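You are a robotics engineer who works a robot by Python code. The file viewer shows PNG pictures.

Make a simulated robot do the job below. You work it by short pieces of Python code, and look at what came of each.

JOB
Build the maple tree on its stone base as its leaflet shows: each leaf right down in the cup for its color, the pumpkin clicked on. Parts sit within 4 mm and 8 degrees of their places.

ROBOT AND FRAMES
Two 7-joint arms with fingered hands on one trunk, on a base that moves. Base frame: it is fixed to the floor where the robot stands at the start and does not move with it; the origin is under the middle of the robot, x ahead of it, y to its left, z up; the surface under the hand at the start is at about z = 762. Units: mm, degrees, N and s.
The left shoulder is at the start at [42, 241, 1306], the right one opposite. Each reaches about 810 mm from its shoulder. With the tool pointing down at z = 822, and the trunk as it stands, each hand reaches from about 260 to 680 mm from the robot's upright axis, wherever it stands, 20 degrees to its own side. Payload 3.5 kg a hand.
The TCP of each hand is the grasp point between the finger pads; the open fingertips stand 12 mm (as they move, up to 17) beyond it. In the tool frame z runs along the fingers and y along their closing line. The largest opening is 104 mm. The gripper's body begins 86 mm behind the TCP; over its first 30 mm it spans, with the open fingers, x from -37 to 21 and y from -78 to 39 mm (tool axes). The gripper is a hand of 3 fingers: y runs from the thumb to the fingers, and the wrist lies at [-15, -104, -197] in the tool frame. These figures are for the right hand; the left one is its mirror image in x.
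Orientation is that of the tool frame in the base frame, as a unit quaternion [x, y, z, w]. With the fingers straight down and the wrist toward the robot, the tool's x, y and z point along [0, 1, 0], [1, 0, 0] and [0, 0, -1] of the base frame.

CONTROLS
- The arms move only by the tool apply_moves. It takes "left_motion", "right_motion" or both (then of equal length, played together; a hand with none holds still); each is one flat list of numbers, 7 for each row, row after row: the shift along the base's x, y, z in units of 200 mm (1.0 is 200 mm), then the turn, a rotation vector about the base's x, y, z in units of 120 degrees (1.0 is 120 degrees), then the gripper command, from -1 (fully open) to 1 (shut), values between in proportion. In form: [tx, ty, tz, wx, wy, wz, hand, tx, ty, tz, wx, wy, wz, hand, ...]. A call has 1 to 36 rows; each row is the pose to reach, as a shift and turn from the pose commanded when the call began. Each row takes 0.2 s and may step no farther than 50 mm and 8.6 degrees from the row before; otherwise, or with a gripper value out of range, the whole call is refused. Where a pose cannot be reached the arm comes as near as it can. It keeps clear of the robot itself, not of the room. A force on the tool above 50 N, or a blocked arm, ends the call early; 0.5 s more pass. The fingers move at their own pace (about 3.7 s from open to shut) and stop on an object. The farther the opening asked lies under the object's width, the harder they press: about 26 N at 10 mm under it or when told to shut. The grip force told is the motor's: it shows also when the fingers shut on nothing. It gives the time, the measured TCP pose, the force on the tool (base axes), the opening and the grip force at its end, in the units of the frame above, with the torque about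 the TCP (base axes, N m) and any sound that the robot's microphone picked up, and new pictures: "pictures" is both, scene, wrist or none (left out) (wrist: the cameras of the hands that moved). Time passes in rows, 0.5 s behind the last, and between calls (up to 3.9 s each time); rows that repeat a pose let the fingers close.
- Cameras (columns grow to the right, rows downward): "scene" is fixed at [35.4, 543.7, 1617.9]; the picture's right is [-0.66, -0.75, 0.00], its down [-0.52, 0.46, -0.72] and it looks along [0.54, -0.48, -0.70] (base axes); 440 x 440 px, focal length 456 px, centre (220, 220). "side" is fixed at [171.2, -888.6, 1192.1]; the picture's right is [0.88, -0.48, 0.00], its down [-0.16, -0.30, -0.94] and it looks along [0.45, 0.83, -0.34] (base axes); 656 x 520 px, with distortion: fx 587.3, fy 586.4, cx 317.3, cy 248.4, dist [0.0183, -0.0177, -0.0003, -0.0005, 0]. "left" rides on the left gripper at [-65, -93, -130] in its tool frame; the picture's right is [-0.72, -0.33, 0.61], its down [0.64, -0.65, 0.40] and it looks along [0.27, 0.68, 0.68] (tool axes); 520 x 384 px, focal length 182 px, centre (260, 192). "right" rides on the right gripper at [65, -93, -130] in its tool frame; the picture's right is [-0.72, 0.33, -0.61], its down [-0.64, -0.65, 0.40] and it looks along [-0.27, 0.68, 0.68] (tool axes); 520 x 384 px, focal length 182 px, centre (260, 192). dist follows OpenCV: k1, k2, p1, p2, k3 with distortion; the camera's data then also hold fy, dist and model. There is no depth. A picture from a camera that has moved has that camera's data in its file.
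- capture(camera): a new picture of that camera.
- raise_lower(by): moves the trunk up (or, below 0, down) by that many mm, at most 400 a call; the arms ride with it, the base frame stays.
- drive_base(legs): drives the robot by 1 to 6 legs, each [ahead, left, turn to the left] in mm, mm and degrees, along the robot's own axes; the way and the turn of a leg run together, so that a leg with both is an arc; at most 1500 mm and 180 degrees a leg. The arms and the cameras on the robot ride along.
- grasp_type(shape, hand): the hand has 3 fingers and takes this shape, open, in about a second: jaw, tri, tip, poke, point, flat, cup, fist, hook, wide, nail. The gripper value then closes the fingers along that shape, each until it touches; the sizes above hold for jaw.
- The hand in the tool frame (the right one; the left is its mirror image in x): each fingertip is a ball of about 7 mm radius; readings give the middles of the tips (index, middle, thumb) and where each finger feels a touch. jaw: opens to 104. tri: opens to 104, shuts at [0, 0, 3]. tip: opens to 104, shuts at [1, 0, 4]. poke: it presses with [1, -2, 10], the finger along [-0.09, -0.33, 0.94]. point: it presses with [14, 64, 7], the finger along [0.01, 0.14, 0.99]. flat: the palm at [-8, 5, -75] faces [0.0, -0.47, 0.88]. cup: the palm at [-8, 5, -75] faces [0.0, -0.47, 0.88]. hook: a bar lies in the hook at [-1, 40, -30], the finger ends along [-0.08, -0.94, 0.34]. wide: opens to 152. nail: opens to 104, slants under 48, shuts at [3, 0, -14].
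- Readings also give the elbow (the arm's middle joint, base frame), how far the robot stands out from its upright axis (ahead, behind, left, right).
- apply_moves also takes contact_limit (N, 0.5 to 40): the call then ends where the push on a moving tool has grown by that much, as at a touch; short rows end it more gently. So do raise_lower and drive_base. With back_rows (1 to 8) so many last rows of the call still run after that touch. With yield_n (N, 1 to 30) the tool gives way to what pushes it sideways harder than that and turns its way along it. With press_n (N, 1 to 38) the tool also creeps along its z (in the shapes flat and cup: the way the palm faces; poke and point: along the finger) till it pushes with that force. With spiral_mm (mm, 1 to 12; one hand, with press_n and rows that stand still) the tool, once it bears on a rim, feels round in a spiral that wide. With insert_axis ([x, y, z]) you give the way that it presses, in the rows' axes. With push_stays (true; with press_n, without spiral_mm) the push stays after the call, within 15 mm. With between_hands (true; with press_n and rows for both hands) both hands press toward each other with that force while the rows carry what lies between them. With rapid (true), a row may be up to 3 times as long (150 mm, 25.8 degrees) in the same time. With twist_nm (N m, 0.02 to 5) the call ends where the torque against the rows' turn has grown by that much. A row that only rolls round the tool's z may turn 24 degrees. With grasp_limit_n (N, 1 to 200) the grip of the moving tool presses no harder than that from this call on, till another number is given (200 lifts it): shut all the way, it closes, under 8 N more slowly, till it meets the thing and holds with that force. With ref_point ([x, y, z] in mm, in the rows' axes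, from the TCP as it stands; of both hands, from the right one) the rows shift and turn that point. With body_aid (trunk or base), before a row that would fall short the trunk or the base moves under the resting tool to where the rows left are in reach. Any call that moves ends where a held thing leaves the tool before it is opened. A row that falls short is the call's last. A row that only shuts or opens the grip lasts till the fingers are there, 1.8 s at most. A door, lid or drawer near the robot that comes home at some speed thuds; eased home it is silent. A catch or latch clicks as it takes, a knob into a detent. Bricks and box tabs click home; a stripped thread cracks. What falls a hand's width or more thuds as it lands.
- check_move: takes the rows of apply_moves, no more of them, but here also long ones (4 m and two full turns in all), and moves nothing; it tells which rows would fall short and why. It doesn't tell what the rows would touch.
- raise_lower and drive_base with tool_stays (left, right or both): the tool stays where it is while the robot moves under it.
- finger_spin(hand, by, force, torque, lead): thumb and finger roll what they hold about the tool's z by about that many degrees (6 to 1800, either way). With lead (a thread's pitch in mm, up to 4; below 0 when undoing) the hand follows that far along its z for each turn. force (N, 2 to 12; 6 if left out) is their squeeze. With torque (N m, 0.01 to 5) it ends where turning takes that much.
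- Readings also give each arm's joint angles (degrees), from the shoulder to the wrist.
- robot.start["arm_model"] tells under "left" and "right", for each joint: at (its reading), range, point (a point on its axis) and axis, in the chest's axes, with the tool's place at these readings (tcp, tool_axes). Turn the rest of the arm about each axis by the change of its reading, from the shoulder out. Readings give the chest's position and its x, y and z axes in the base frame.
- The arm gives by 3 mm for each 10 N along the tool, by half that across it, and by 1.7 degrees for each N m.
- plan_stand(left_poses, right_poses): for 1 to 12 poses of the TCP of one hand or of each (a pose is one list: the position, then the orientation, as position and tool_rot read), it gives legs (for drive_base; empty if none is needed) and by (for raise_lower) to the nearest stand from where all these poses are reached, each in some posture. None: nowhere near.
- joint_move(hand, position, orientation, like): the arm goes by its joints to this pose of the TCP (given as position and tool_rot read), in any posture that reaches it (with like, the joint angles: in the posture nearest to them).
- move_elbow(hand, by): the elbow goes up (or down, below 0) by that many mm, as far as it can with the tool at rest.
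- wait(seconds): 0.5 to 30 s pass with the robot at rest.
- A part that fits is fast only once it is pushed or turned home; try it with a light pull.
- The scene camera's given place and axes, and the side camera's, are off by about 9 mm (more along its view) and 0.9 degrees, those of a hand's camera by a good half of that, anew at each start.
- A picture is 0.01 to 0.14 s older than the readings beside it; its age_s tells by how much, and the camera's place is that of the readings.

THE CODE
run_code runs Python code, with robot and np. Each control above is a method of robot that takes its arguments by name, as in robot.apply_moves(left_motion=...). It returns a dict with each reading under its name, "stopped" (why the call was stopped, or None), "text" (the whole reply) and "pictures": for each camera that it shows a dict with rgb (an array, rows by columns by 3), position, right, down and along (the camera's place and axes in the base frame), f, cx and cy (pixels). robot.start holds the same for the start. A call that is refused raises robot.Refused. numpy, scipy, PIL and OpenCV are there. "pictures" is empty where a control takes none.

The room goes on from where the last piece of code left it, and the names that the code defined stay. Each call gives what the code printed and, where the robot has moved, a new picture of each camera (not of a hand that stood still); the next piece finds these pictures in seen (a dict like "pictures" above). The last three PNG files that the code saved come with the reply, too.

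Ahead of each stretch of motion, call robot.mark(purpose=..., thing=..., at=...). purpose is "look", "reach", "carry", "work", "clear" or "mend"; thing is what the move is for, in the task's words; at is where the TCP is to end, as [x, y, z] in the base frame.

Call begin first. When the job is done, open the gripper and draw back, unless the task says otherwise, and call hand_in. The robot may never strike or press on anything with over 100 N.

Request:
begin()

```text
The code runs in /workdir/runs/start0.
t: 0.0
left_position: [397.9, 528.1, 1081.9]
left_tool_rot: [0.707, 0.707, 0.0, 0.001]
left_contact_force: [-0.1, 0.4, -0.7]
left_moment: [0.01, -0.01, -0.01]
left_opening: 103.7
left_grip_force: 0.0
left_shape: jaw
left_fingertips: [[-6.2, 58.0, 2.9], [11.5, 58.3, 3.2], [0.7, -57.9, 2.4]]
left_joint angles: [1.3, 52.6, 33.8, 106.4, 59.7, -87.6, -5.7]
left_elbow: [59.6, 490.5, 1134.1]
right_position: [489.8, -237.0, 1066.4]
right_tool_rot: [0.707, 0.707, 0.0, 0.0]
right_contact_force: [-0.1, 0.2, -0.3]
right_moment: [0.01, 0.01, 0.0]
right_opening: 103.4
right_grip_force: 0.2
right_shape: jaw
right_fingertips: [[5.5, 57.2, 3.0], [-10.6, 58.2, 3.8], [-0.6, -58.5, 1.5]]
right_joint angles: [31.9, 17.6, -10.2, 118.4, 16.1, -105.8, 17.6]
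right_elbow: [205.6, -328.9, 1064.2]
trunk travel left (down, up): [-401.0, 353.0]
robot x, y, heading: [1.3, 0.2, 0.0]
stands out: [567.0, 240.0, 586.0, 389.0]
chest position: [22.1, -0.1, 1306.9]
chest axes: [[0.9981, 0.0, -0.0609], [0.0, 1.0, 0.0], [0.0609, 0.0, 0.9981]]
at 0 s; pictures: scene, right, left, side
```

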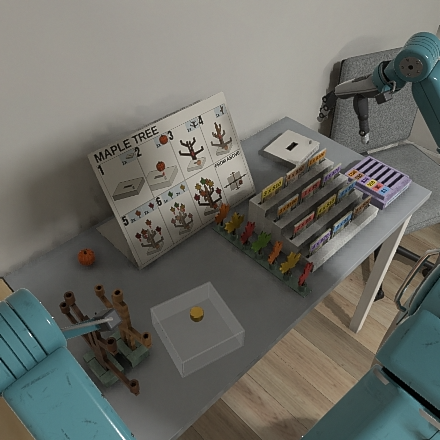

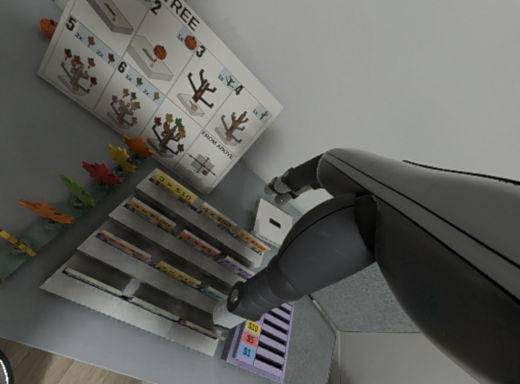

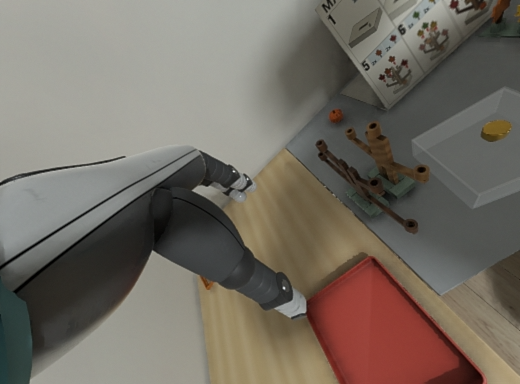

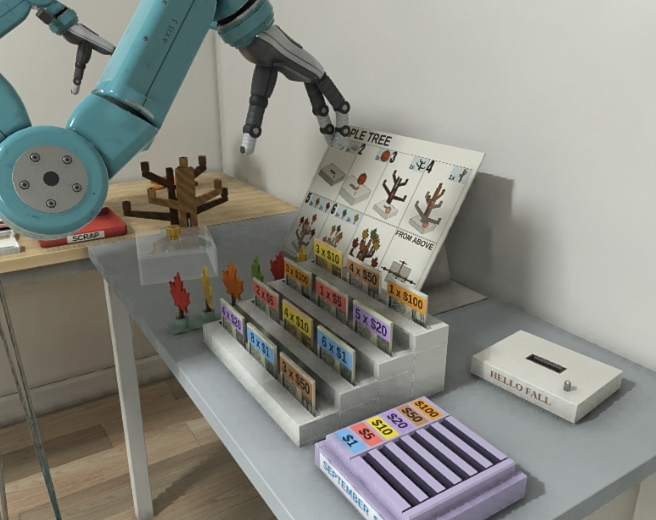

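```python
from PIL import Image
import cv2, os
print(robot.start.keys())
P=robot.start['pictures']
for k,v in P.items():
    print(k,{a:(b if a!='rgb' else b.shape) for a,b in v.items()})
def crop(p,box,s,name):
    im=Image.fromarray(p['rgb'] if isinstance(p,dict) else p).crop(box)
    im=im.resize((int(im.width*s),int(im.height*s)),Image.LANCZOS); im.save(name)
crop(P['scene'],(80,85,270,275),6,'a.png')
crop(P['side'],(270,115,500,305),5,'b.png')
crop(P['right'],(30,0,290,200),5,'c.png')
print(robot.start['arm_model'])
```

```text
dict_keys(['stopped', 'text', 't', 'left_position', 'left_tool_rot', 'left_contact_force', 'left_moment', 'left_opening', 'left_grip_force', 'left_shape', 'left_fingertips', 'left_joint angles', 'left_elbow', 'right_position', 'right_tool_rot', 'right_contact_force', 'right_moment', 'right_opening', 'right_grip_force', 'right_shape', 'right_fingertips', 'right_joint angles', 'right_elbow', 'trunk travel left (down, up)', 'robot x, y, heading', 'stands out', 'chest position', 'chest axes', 'pictures', 'arm_model'])
scene {'position': array([  35.4,  543.7, 1617.9]), 'right': array([-0.6627, -0.7489,  0.    ]), 'down': array([-0.5219,  0.4618, -0.7172]), 'along': array([ 0.5371, -0.4753, -0.6969]), 'f': 456.0, 'cx': 220.0, 'cy': 220.0, 'age_s': 0.052, 'rgb': (440, 440, 3)}
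right {'position': array([ 398.4, -171.1, 1196.4]), 'right': array([ 0.3265, -0.7182,  0.6145]), 'down': array([-0.653 , -0.6415, -0.4027]), 'along': array([ 0.6834, -0.2697, -0.6783]), 'f': 182.2, 'cx': 260.0, 'cy': 192.0, 'age_s': 0.051, 'rgb': (384, 520, 3)}
left {'position': array([ 305.3,  463.3, 1212. ]), 'right': array([-0.326 , -0.7182, -0.6148]), 'down': array([-0.652 ,  0.6417, -0.4039]), 'along': array([ 0.6846,  0.2692, -0.6775]), 'f': 182.2, 'cx': 260.0, 'cy': 192.0, 'age_s': 0.031, 'rgb': (384, 520, 3)}
side {'position': array([ 171.2, -888.6, 1192.1]), 'right': array([ 0.8799, -0.4752,  0.    ]), 'down': array([-0.1638, -0.3032, -0.9387]), 'along': array([ 0.4461,  0.8259, -0.3446]), 'f': 587.3, 'cx': 317.3, 'cy': 248.4, 'fy': 586.4, 'dist': array([ 0.0183, -0.0177, -0.0003, -0.0005,  0.    ]), 'model': 'radial', 'age_s': 0.037, 'rgb': (520, 656, 3)}
{'left': {'at': [1.31, 52.56, 33.76, 106.43, 59.71, -87.57, -5.72], 'range': [[-66.0, 170.0], [-23.0, 147.0], [-147.0, 147.0], [2.0, 144.0], [-164.0, 164.0], [-115.0, 115.0], [-172.0, 172.0]], 'point': [[20.0, 173.5, 0.0], [20.0, 240.5, 0.0], [21.3, 312.4, -55.0], [47.8, 489.7, -170.1], [124.6, 523.2, -128.5], [273.0, 542.0, -12.4], [308.7, 542.0, -54.2]], 'axis': [[0.0, -1.0, 0.0], [0.9997, 0.0, 0.0228], [-0.0139, -0.7939, 0.6078], [0.5707, -0.5054, -0.6472], [-0.7836, -0.0995, -0.6133], [0.0757, -0.995, 0.0647], [-0.6493, 0.0, 0.7605]], 'slides': [False, False, False, False, False, False, False], 'tcp': [389.2, 526.9, -202.9], 'tool_axes': [[0.0, 1.0, 0.0], [0.9981, 0.0, 0.0609], [0.0609, 0.0, -0.9981]]}, 'right': {'at': [31.88, 17.56, -10.19, 118.41, 16.12, -105.81, 17.64], 'range': [[-66.0, 170.0], [-23.0, 147.0], [-147.0, 147.0], [2.0, 144.0], [-164.0, 164.0], [-115.0, 115.0], [-172.0, 172.0]], 'point': [[20.0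, -173.5, 0.0], [20.0, -240.5, 0.0], [65.6, -267.8, -73.3], [196.7, -326.7, -230.5], [267.6, -306.0, -173.0], [366.1, -250.7, -21.1], [401.8, -250.7, -62.9]], 'axis': [[0.0, -1.0, 0.0], [-0.8492, 0.0, -0.5281], [0.5035, -0.3016, -0.8096], [-0.0065, -0.9384, 0.3456], [0.5204, 0.2919, 0.8025], [0.2308, -0.9529, 0.197], [0.6493, 0.0001, -0.7605]], 'slides': [False, False, False, False, False, False, False], 'tcp': [482.3, -235.6, -211.6], 'tool_axes': [[-0.0004, 1.0, -0.0003], [0.9981, 0.0004, 0.0609], [0.0609, -0.0002, -0.9981]]}}
at 0 s; pictures: a.png, b.png, c.png
```

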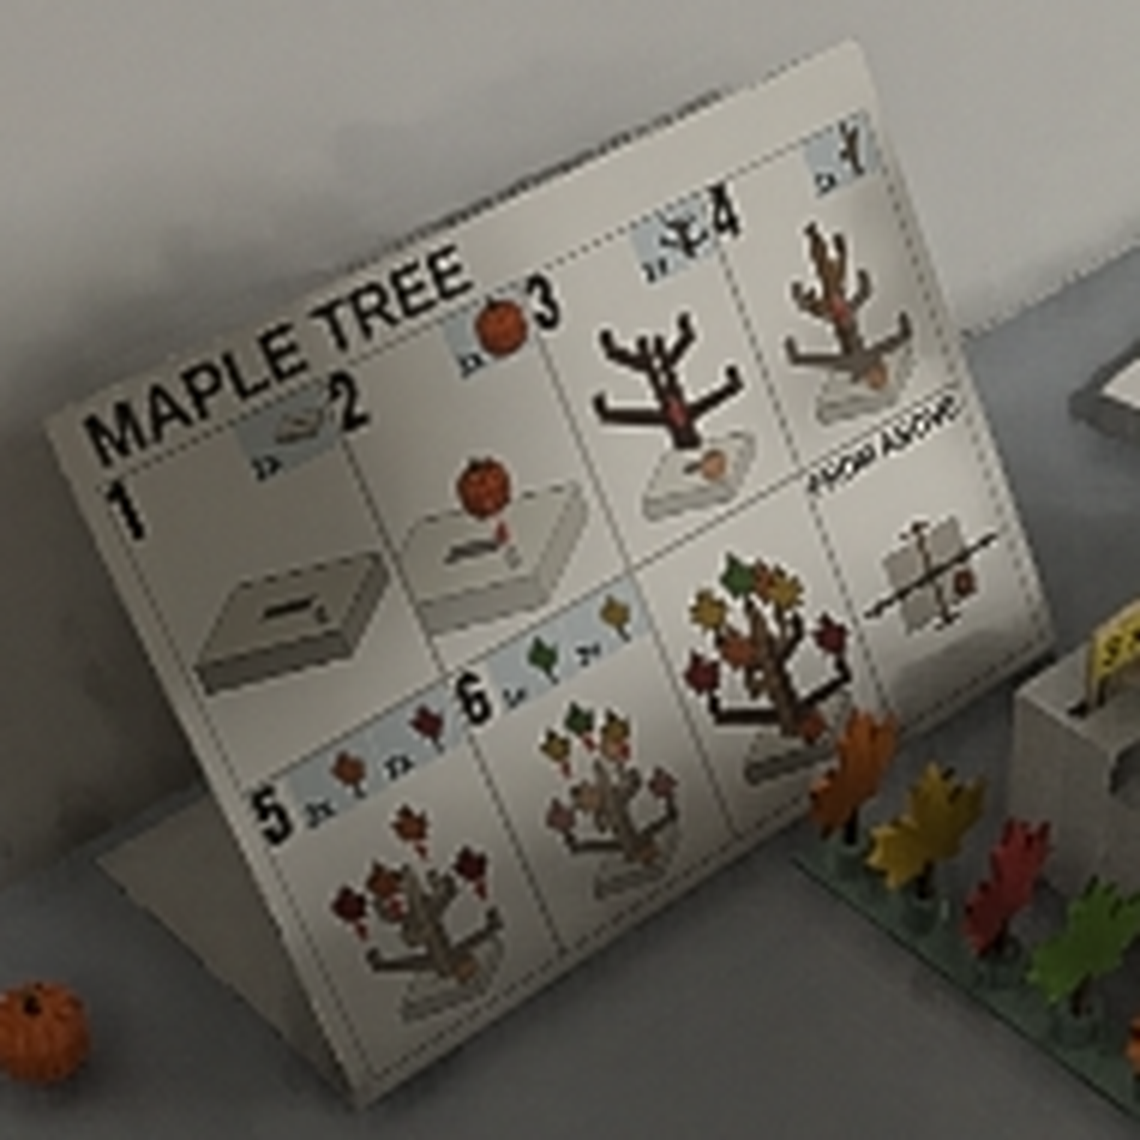

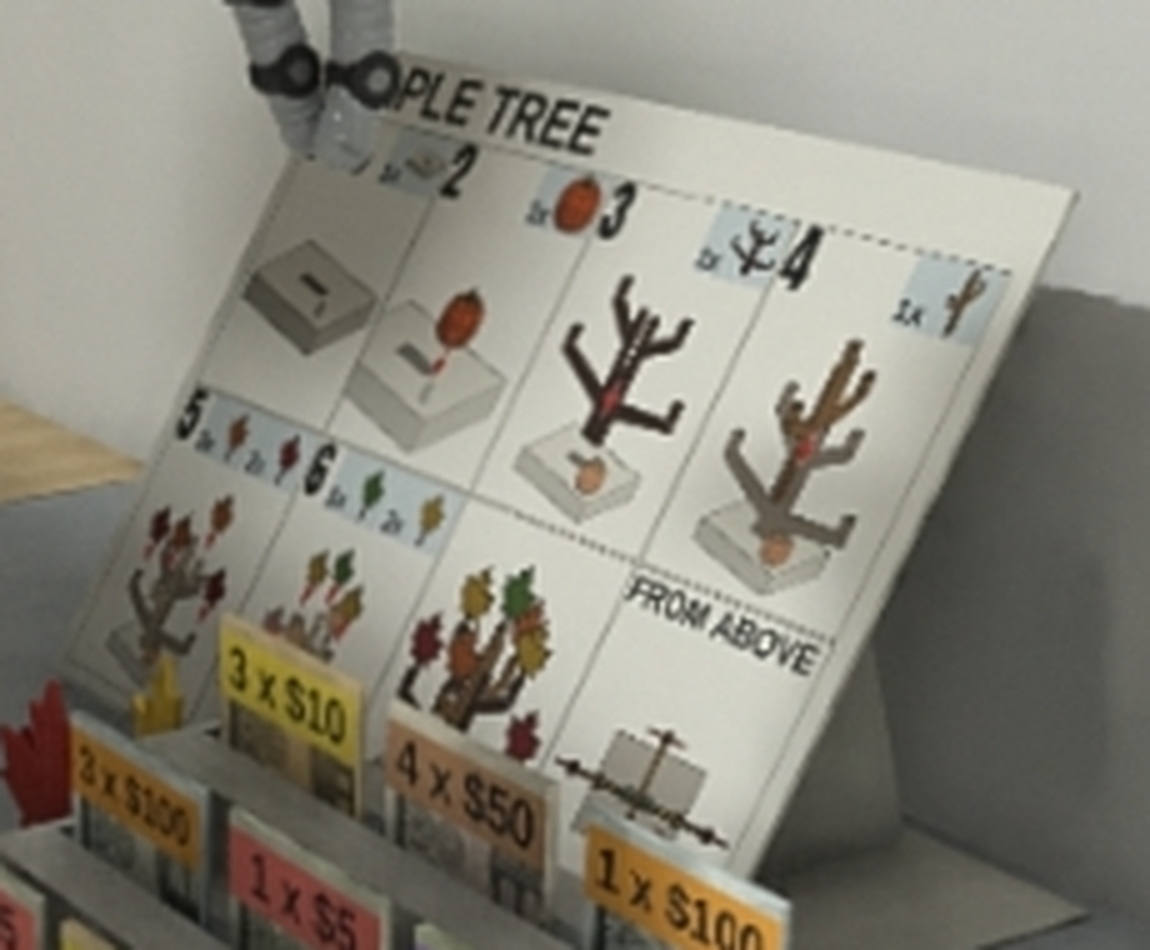

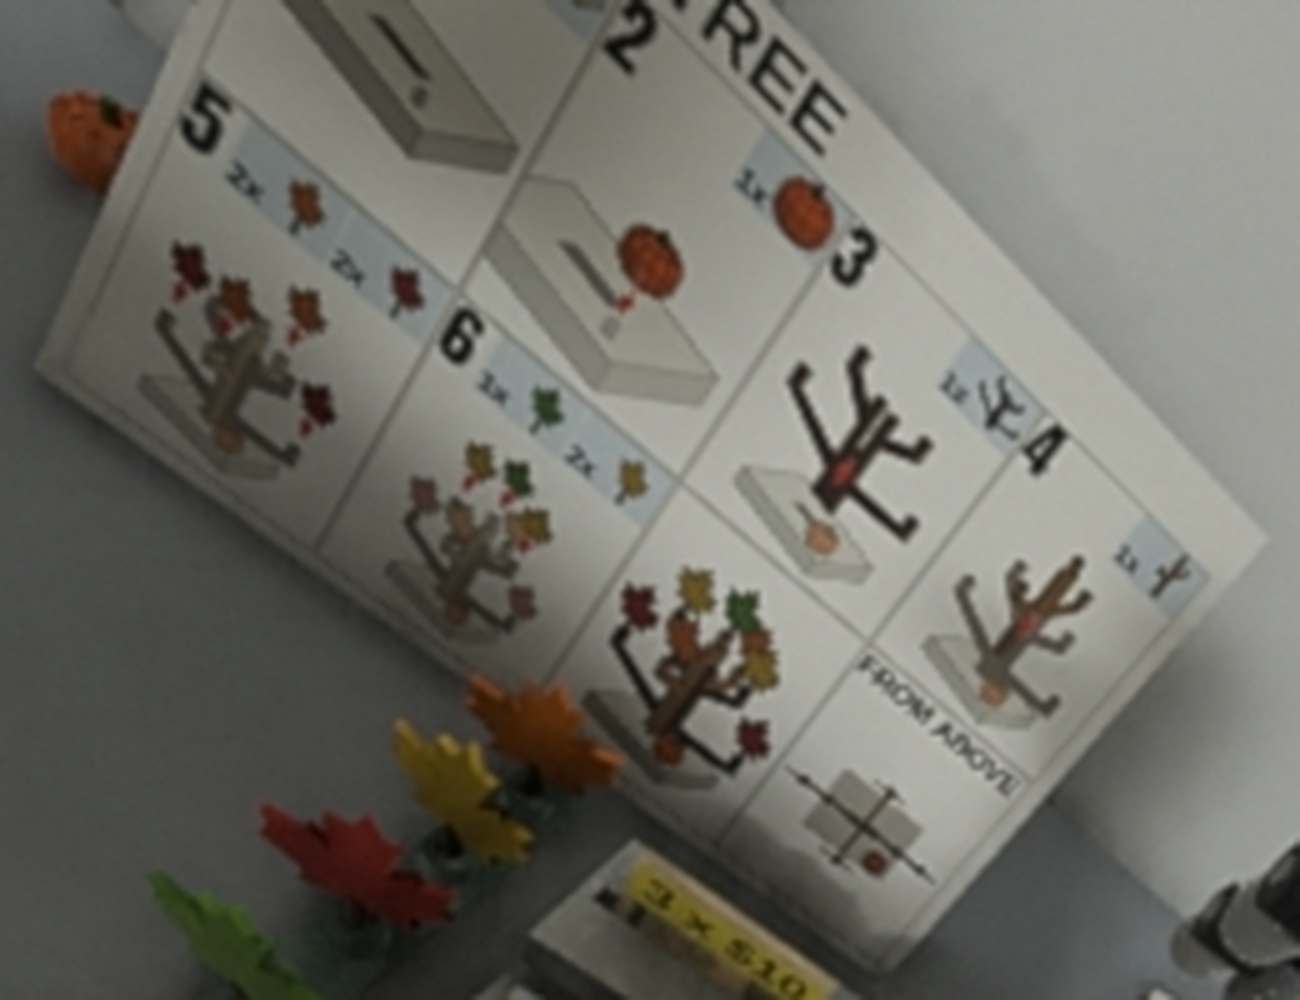

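```python
def cap(cam,n=6):
    L=[]
    for i in range(n):
        r=robot.capture(camera=cam); p=r['pictures'][cam]; L.append(p['rgb'].astype(float))
    p=dict(p); p['rgb']=np.clip(np.mean(L,0),0,255).astype(np.uint8); p['f32']=np.mean(L,0)
    return p
S0={c:cap(c) for c in ['scene','side','left','right']}
def gam(p,g=0.7):
    a=p['f32'] if 'f32' in p else p['rgb'].astype(float)
    return (255*(a/255)**g).astype(np.uint8)
crop(gam(S0['scene']),(40,230,200,410),6,'a.png')
crop(gam(S0['side']),(110,140,330,350),5,'b.png')
crop(gam(S0['left']),(300,95,450,245),7,'c.png')
print(robot.capture(camera='side')['text'])
```

```text
taken
at 0 s; pictures: a.png, b.png, c.png
```

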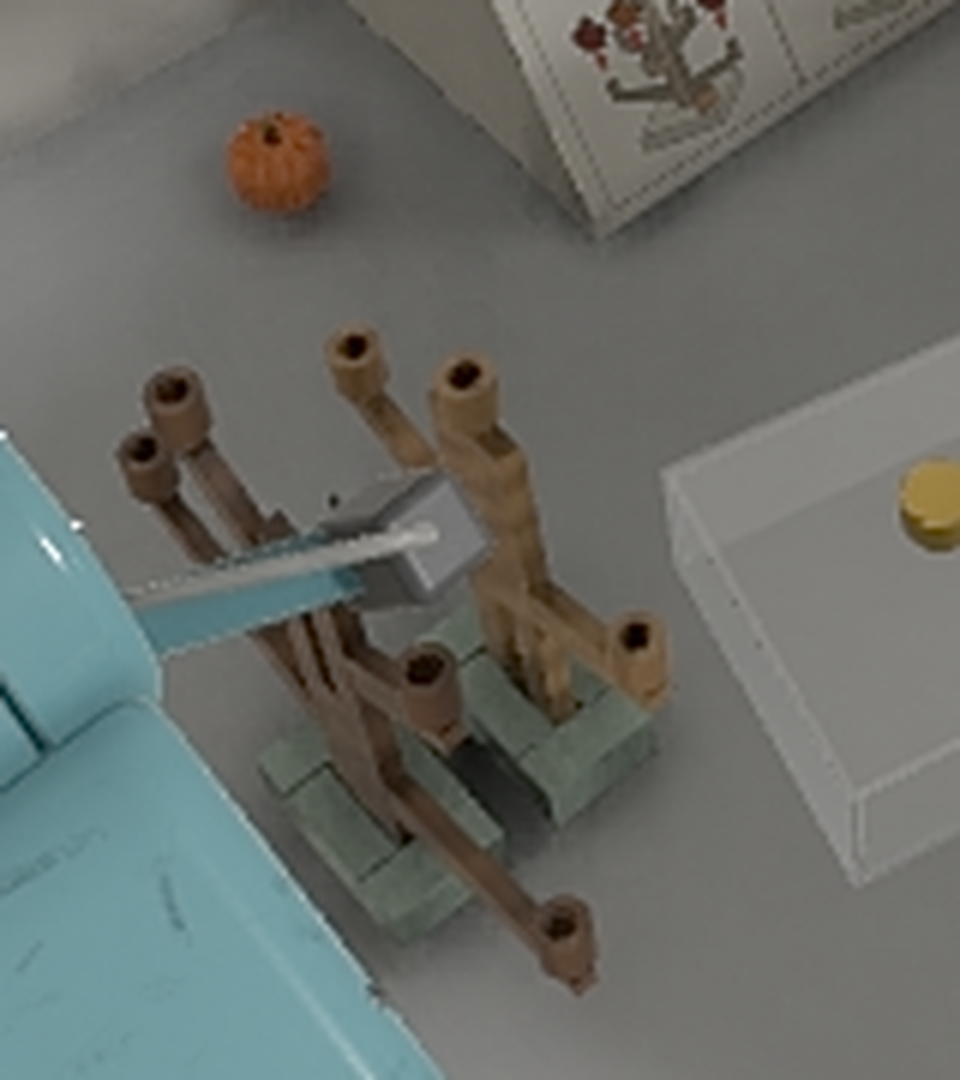

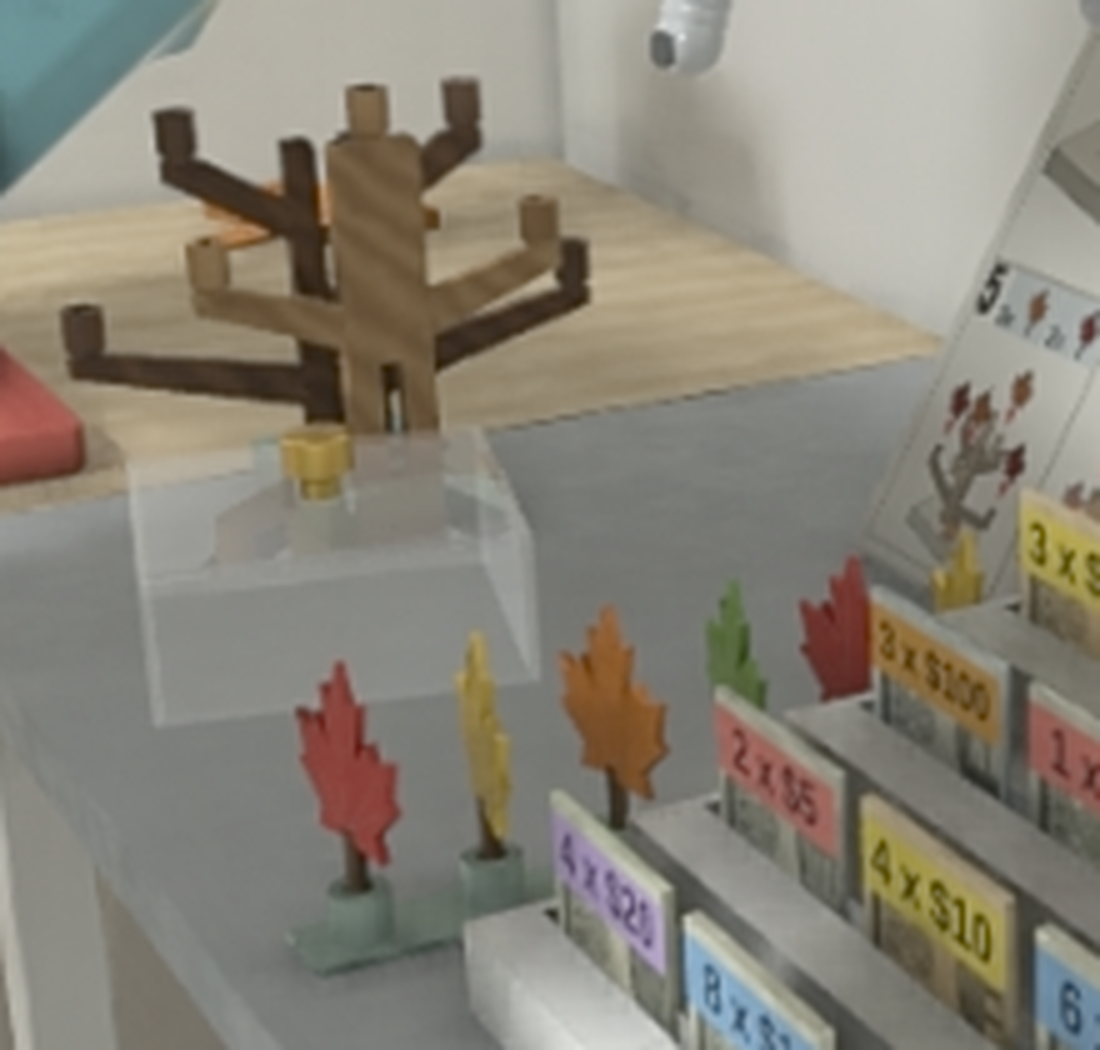

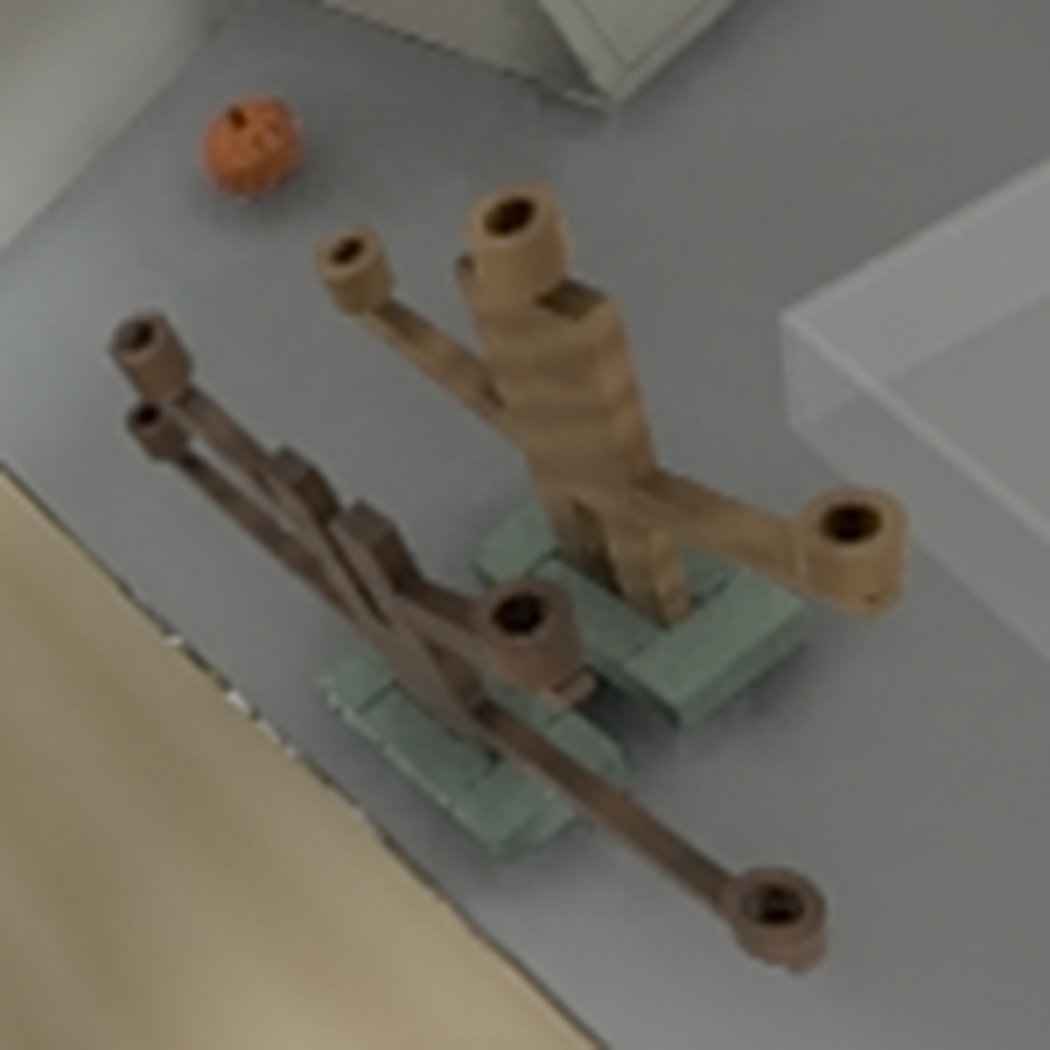

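```python
crop(gam(S0['scene']),(245,115,345,195),11,'a.png')
crop(gam(S0['side']),(460,315,640,435),7,'b.png')
crop(gam(S0['scene']),(205,190,325,305),9,'c.png')
```

```text
at 0 s; pictures: a.png, b.png, c.png
```

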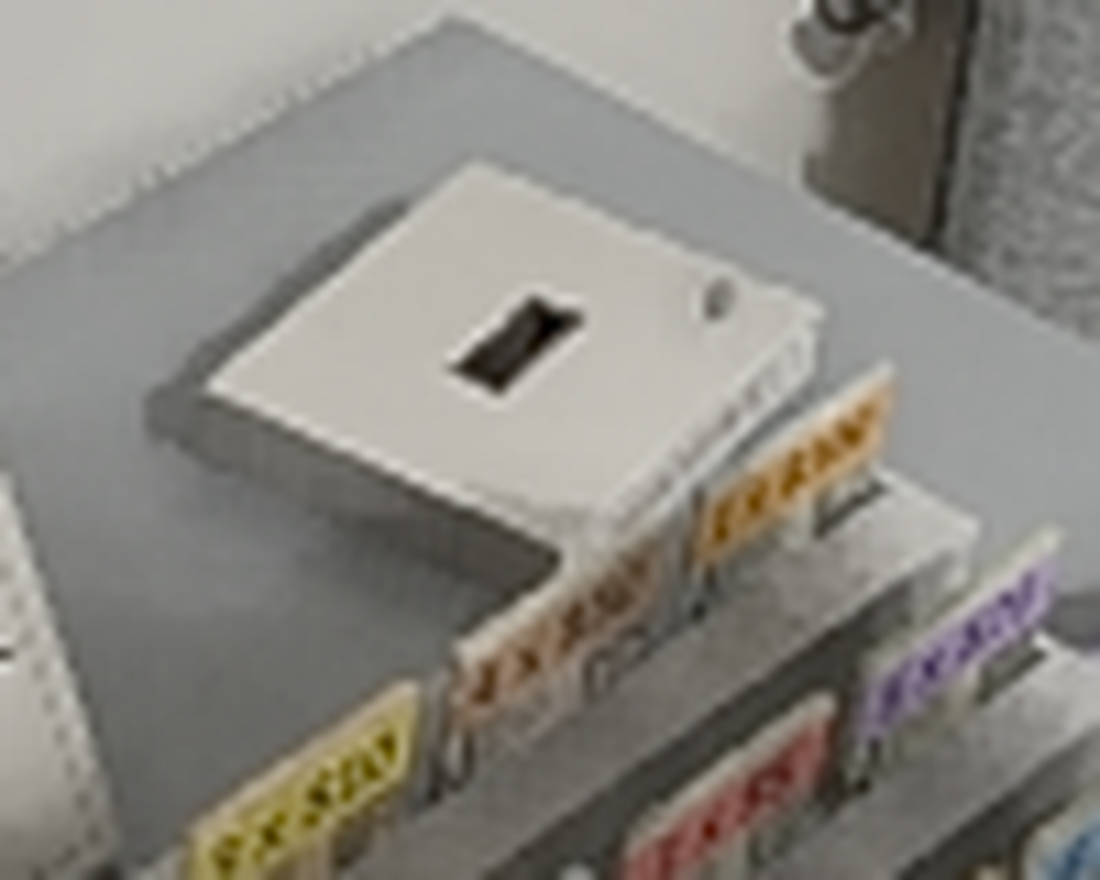

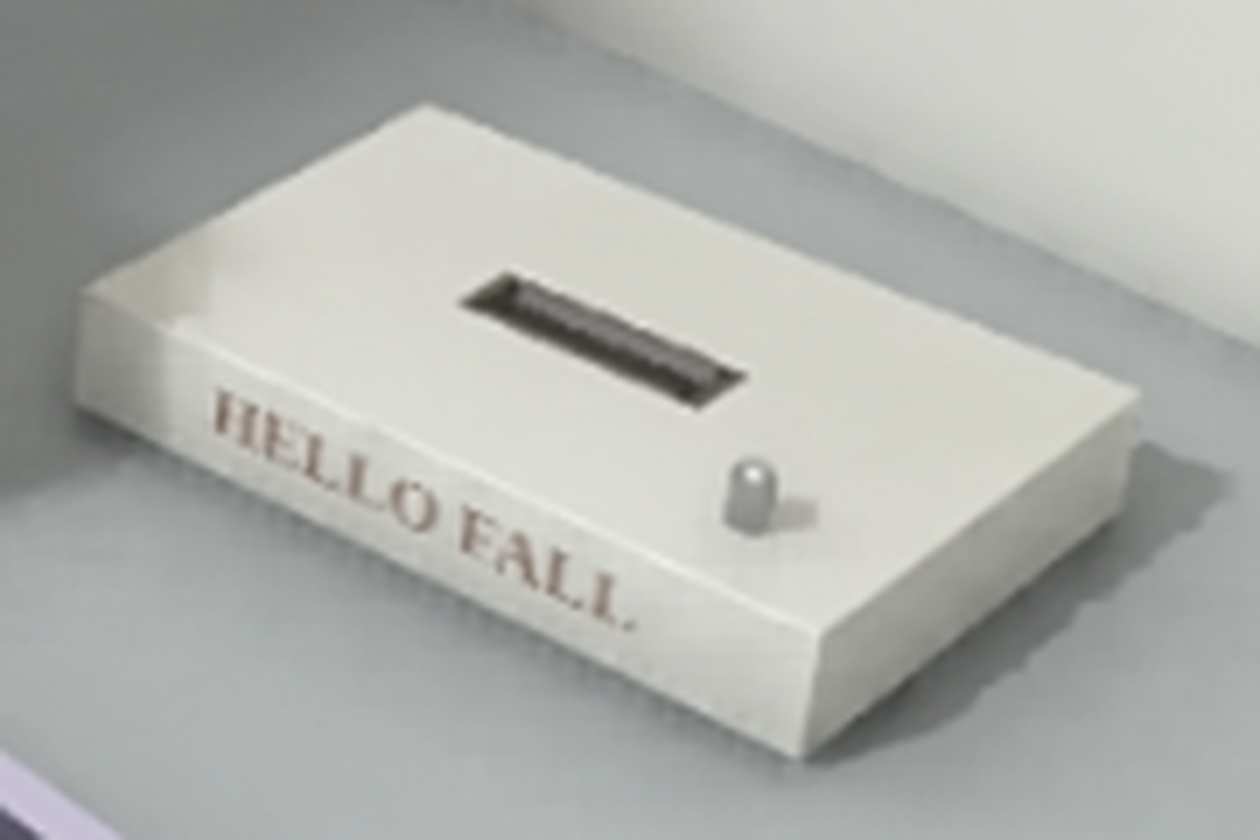

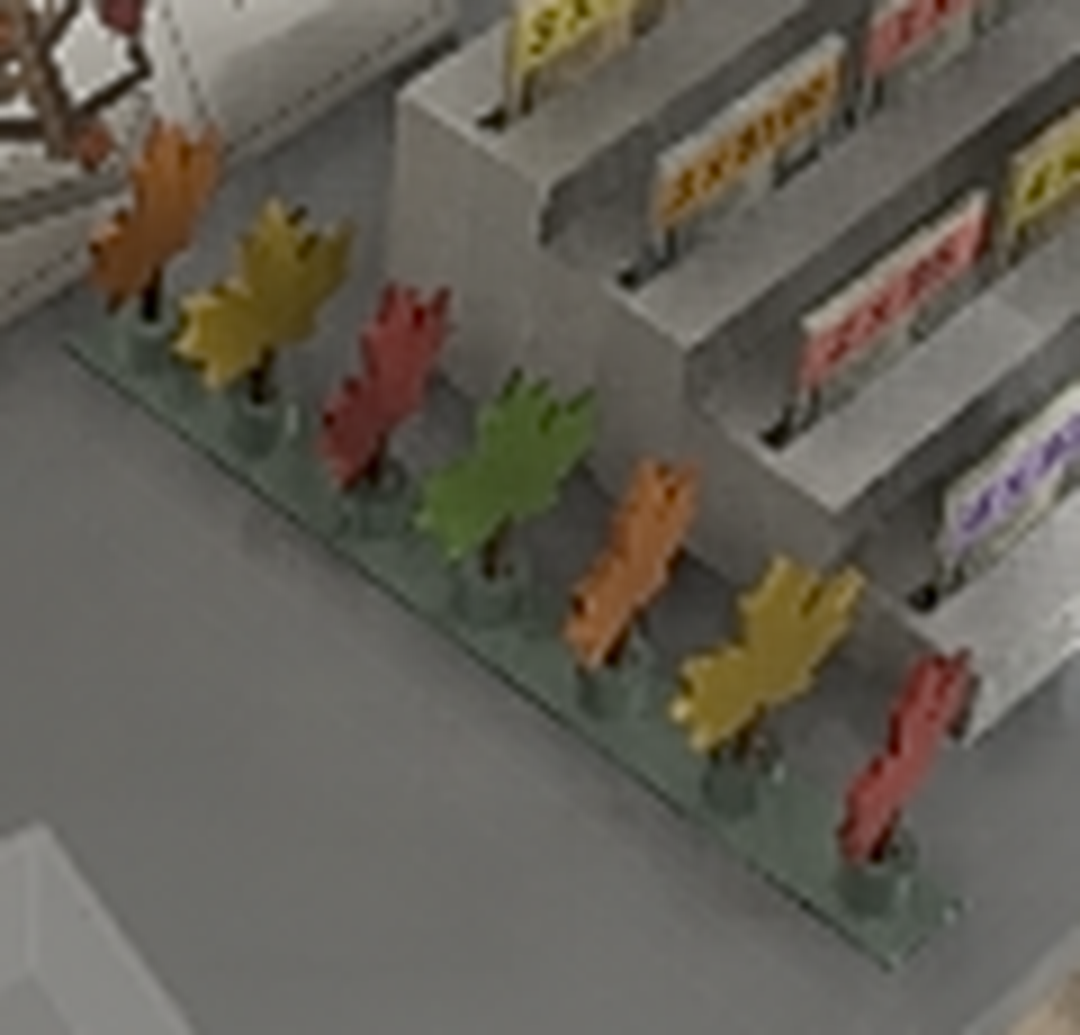

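```python
from scipy.spatial.transform import Rotation as Rot
from scipy.optimize import least_squares
np.set_printoptions(precision=1,suppress=True,linewidth=160)
def camR(p): 
    R=np.array([p['right'],p['down'],p['along']],float)
    u,s,vt=np.linalg.svd(R); return u@vt
def proj(p,X):
    X=np.atleast_2d(np.array(X,float)); c=(X-p['position'])@camR(p).T
    x=c[:,0]/c[:,2]; y=c[:,1]/c[:,2]
    if 'dist' in p:
        k1,k2,p1,p2,k3=p['dist']; r2=x*x+y*y; d=1+k1*r2+k2*r2*r2+k3*r2**3
        x,y=x*d+2*p1*x*y+p2*(r2+2*x*x), y*d+p1*(r2+2*y*y)+2*p2*x*y
    return np.stack([p['f']*x+p['cx'],p.get('fy',p['f'])*y+p['cy']],1)
def ray(p,uv):
    x=(uv[0]-p['cx'])/p['f']; y=(uv[1]-p['cy'])/p.get('fy',p['f'])
    if 'dist' in p:
        x,y=cv2.undistortPoints(np.array([[[x,y]]],float),np.eye(3),np.array(p['dist']))[0,0]
    d=camR(p).T@np.array([x,y,1.]); return np.array(p['position'],float),d/np.linalg.norm(d)
def onz(p,uv,z):
    o,d=ray(p,uv); return o+d*(z-o[2])/d[2]
def tri(obs):
    A=np.zeros((3,3));b=np.zeros(3)
    for p,uv in obs:
        o,d=ray(p,uv); M=np.eye(3)-np.outer(d,d); A+=M;b+=M@o
    X=np.linalg.solve(A,b)
    return X,[ (proj(p,X)[0]-uv).round(1).tolist() for p,uv in obs]
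def C(box,s): return lambda x,y:(box[0]+x/s,box[1]+y/s)
sa=C((40,230),6); sb=C((110,140),5); lc=C((300,95),7); sba=C((245,115),11); sbb=C((460,315),7); sl=C((205,190),9); rc=C((30,0),5)
sc,sd,lf,rt=S0['scene'],S0['side'],S0['left'],S0['right']
O={
'Ltop':[('scene',sa(463,373)),('side',sb(367,88)),('left',lc(510,214))],
'Lnear':[('scene',sa(636,635)),('side',sb(206,241)),('left',lc(850,522))],
'Lfar':[('scene',sa(353,346)),('side',sb(539,200)),('left',lc(346,251))],
'Dhn':[('scene',sa(426,667)),('side',sb(173,112)),('left',lc(517,614))],
'Dhf':[('scene',sa(171,388)),('side',sb(461,80)),('left',lc(138,336))],
'Dln':[('scene',sa(560,924)),('side',sb(82,309)),('left',lc(774,905))],
'Dlf':[('scene',sa(142,450)),('side',sb(570,240)),('left',lc(148,418))],
'pump':[('scene',sa(279,163)),('left',lc(252,146))],
'B1':[('scene',sba(205,388)),('side',sbb(427,102))],
'B2':[('scene',sba(470,160)),('side',sbb(1140,392))],
'B3':[('scene',sba(825,310)),('side',sbb(820,635))],
'peg':[('scene',sba(720,290)),('side',sbb(752,470))],
'slot':[('scene',sba(517,345)),('side',sbb(604,340))],
'red1':[('scene',sl(880,855)),('side',sb(358,888))],
'yel1':[('scene',sl(742,752)),('side',sb(492,853))],
'knob':[('scene',(196.5,312.5)),('side',sb(317,435)),('left',(497,128))],
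}
for k,v in O.items(): print(k,*tri([(S0[c],uv) for c,uv in v]))
for uv in [(880,855),(742,752),(612,660),(492,572),(372,482),(260,398),(152,315)]: print(onz(sc,sl(*uv),782))
for uv in [(288,117),(432,192),(170,440),(0,276)]: print('table',onz(sc,uv,762))
```

```text
Ltop [520.1 348.2 946.3] [[5.8, 4.7], [3.0, -3.0], [-4.5, 0.8]]
Lnear [444.  344.4 888.2] [[6.6, 5.0], [2.6, -2.7], [-7.0, -0.8]]
Lfar [595.9 352.9 887.9] [[5.4, 4.7], [3.1, -3.0], [-3.3, 0.5]]
Dhn [450.2 408.3 930.8] [[5.7, 6.1], [2.9, -2.5], [-4.4, -1.5]]
Dhf [583.7 415.9 932.2] [[5.0, 5.6], [3.2, -2.9], [-2.6, -0.1]]
Dln [400.9 406.1 848.7] [[7.1, 6.0], [2.4, -2.6], [-7.1, -2.9]]
Dlf [633.  420.  849.7] [[5.2, 5.7], [3.1, -2.7], [-2.7, -0.5]]
pump [873.5 267.4 690.1] [[4.1, 0.1], [-3.0, 0.8]]
B1 [ 822.9 -338.1  774.2] [[0.5, 1.8], [2.5, -2.8]]
B2 [ 855.2 -484.5  772.3] [[0.4, 1.5], [2.6, -2.8]]
B3 [ 736.7 -507.9  770.3] [[0.3, 1.1], [2.0, -2.1]]
peg [ 753.3 -478.2  781.8] [[0.4, 1.2], [2.2, -2.3]]
slot [ 780.6 -423.3  772.3] [[0.5, 1.6], [2.6, -2.8]]
red1 [391.4 -36.2 764.4] [[2.4, 3.1], [4.8, -3.1]]
yel1 [437.3 -33.4 765.5] [[2.3, 3.3], [4.7, -3.3]]
knob [451.1 220.3 836.8] [[7.0, 3.5], [2.0, -3.1], [-11.2, 1.2]]
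[393.6 -26.8 782. ]
[439.7 -25.4 782. ]
[483.9 -22.8 782. ]
[527.2 -21.  782. ]
[572.8 -19.7 782. ]
[617.2 -18.4 782. ]
[662.4 -17.7 782. ]
table [ 925.3 -562.5  762. ]
table [ 377.6 -573.1  762. ]
table [329.2 403.9 762. ]
table [899.8 481.3 762. ]
at 0 s; pictures: none, as the robot has not moved
```

```python
from PIL import ImageDraw
st=robot.start
def tipsW(r,h):
    R=Rot.from_quat(r[h+'_tool_rot']); return R.apply(np.array(r[h+'_fingertips']))+np.array(r[h+'_position'])
def view(p,box,s,name,pts=None,lines=None,g=0.7,grid=None):
    im=Image.fromarray(gam(p,g)).crop(box); im=im.resize((int(im.width*s),int(im.height*s)),Image.BICUBIC)
    d=ImageDraw.Draw(im)
    if pts is not None:
        for u,v in proj(p,pts):
            x=(u-box[0])*s;y=(v-box[1])*s; d.line([x-5,y,x+5,y],fill=(0,255,255)); d.line([x,y-5,x,y+5],fill=(0,255,255))
    if lines is not None:
        for L in lines:
            q=(proj(p,L)-np.array(box[:2]))*s; d.line([tuple(a) for a in q],fill=(255,0,255))
    if name: im.save(name)
    return im
view(sd,(220,70,370,170),8,'a.png',pts=tipsW(st,'right'))
view(sc,(260,40,440,440),3,'b.png',pts=tipsW(st,'right'))
view(sd,(0,0,200,520),2.4,'c.png',pts=tipsW(st,'left'))
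def Rt(yaw,pitch=0,roll=0):
    R0=np.array([[0,1,0],[1,0,0],[0,0,-1.]]).T
    return Rot.from_euler('z',yaw,degrees=True)*Rot.from_euler('y',-pitch,degrees=True)*Rot.from_euler('x',roll,degrees=True)*Rot.from_matrix(R0)
def pose(p,R): return [float(a) for a in list(p)+list(R.as_quat())]
print(onz(sc,sa(279,163),778),onz(lf,lc(252,146),778))
for kw in [dict(left_poses=[pose([760,345,782],Rt(0))]),dict(left_poses=[pose([517,412,905],Rt(-87))]),dict(right_poses=[pose([517,412,905],Rt(93))]),
           dict(right_poses=[pose([745,-478,805],Rt(0))]),dict(left_poses=[pose([745,-478,805],Rt(-30))]),dict(left_poses=[pose([775,-423,960],Rt(-78)),pose([775,-423,1050],Rt(-78))]),
           dict(right_poses=[pose([775,-423,1060],Rt(12)),pose([850,-405,1000],Rt(12)),pose([800,-535,900],Rt(12)),pose([393,-27,830],Rt(0)),pose([662,-18,830],Rt(0))])]:
    try: print(robot.plan_stand(**kw)['text'])
    except Exception as e: print('E',e)
for uv in [(375,358),(440,265),(303,440),(375,368)]:
    print(uv,[onz(sc,uv,z) for z in (100,250,400,600)])
for uv in [(287,148),(440,295),(520,365)]: print(onz(lf,uv,762))
```

```text
[801.1 300.9 778. ] [771.  293.9 778. ]
legs: [[75.0, 0.0, 0.0]]
by: -300.0
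legs: [[75.0, 75.0, 0.0]]
by: -100.0
legs: [[150.0, 150.0, 0.0], [0.0, 0.0, 15.0]]
by: -100.0
legs: [[75.0, -75.0, 0.0]]
by: -300.0
legs: [[225.0, -300.0, 0.0], [0.0, 0.0, -15.0]]
by: -200.0
legs: [[225.0, -225.0, 0.0], [0.0, 0.0, -30.0]]
by: -100.0
legs: [[75.0, -225.0, 0.0], [0.0, 0.0, 30.0]]
by: -200.0
(375, 358) [array([ 291. , -436.4,  100. ]), array([ 265.7, -339.5,  250. ]), array([ 240.5, -242.7,  400. ]), array([ 206.8, -113.5,  600. ])]
(440, 265) [array([  363.4, -1020.4,   100. ]), array([ 331. , -865.8,  250. ]), array([ 298.6, -711.3,  400. ]), array([ 255.3, -505.2,  600. ])]
(303, 440) [array([275.1, -22.2, 100. ]), array([251.4,  33.7, 250. ]), array([227.7,  89.7, 400. ]), array([196.1, 164.2, 600. ])]
(375, 368) [array([ 268. , -403.2,  100. ]), array([ 245. , -309.7,  250. ]), array([ 222. , -216.1,  400. ]), array([191.4, -91.3, 600. ])]
[837.6 468.5 762. ]
[303.5 440.2 762. ]
[212.5 429.3 762. ]
at 0 s; pictures: scene, side, a.png, b.png, c.png
```

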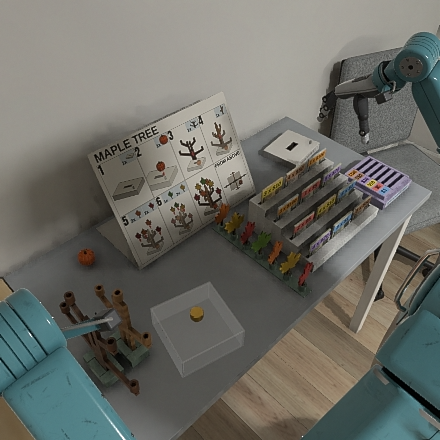

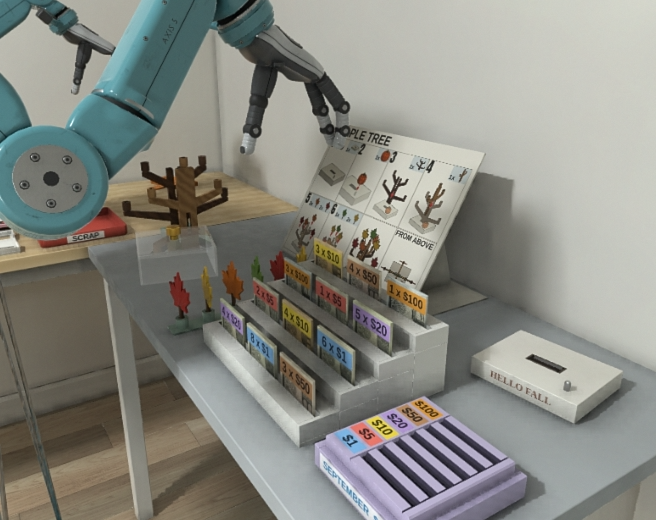

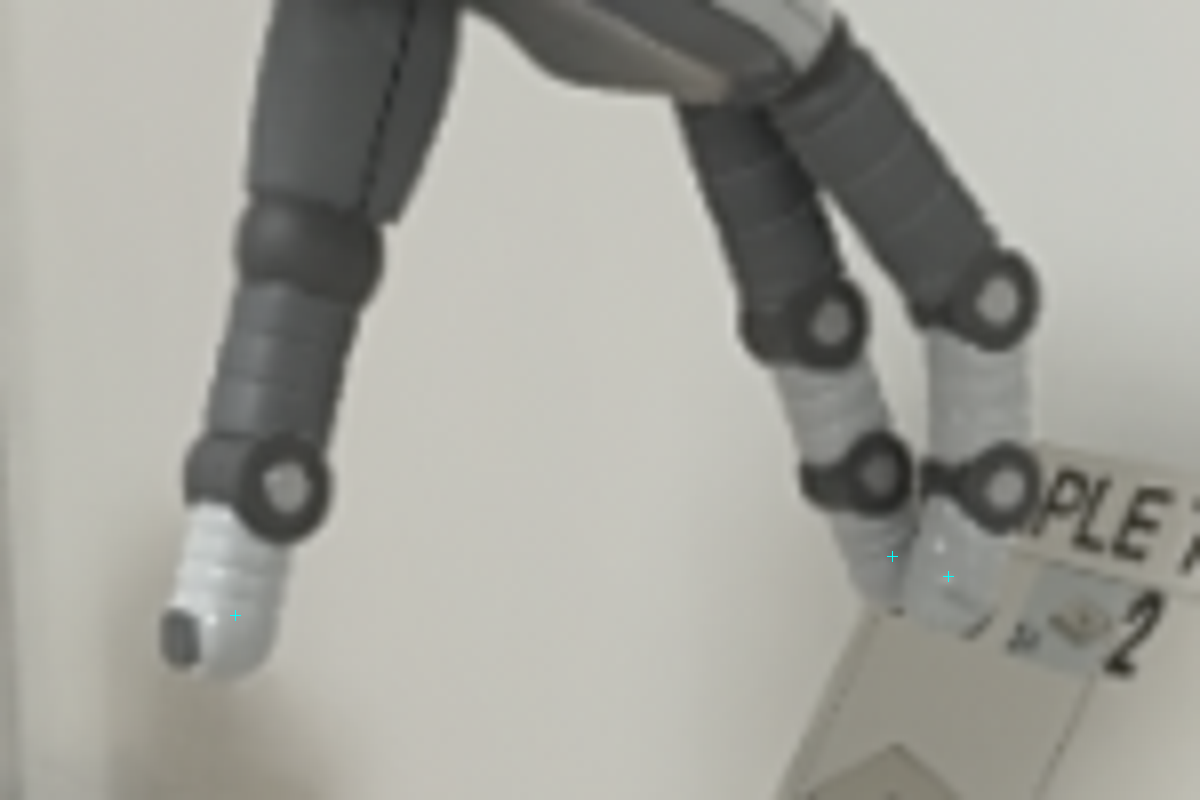

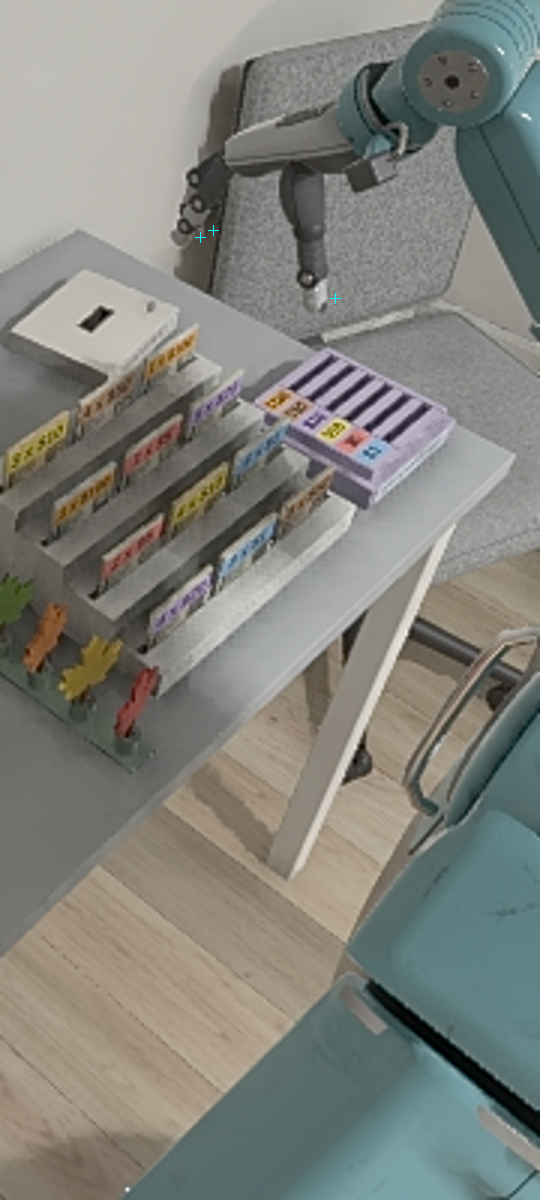

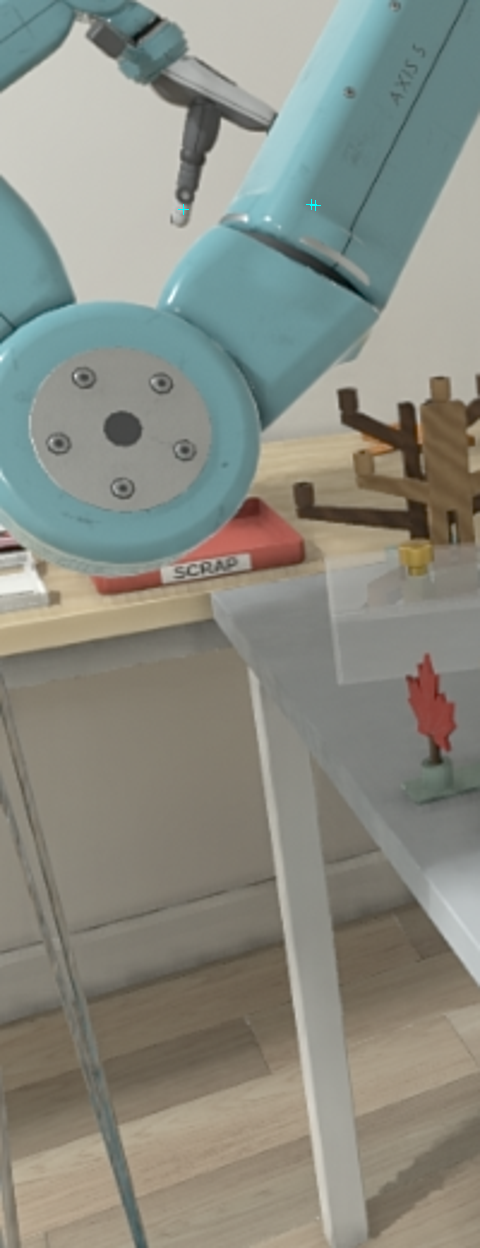

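```python
view(rt,(200,170,330,384),5,'a.png',pts=tipsW(st,'right'))
view(rt,(0,120,200,310),6,'b.png')
view(lf,(310,0,520,215),5,'c.png')
```

```text
at 0 s; pictures: a.png, b.png, c.png
```

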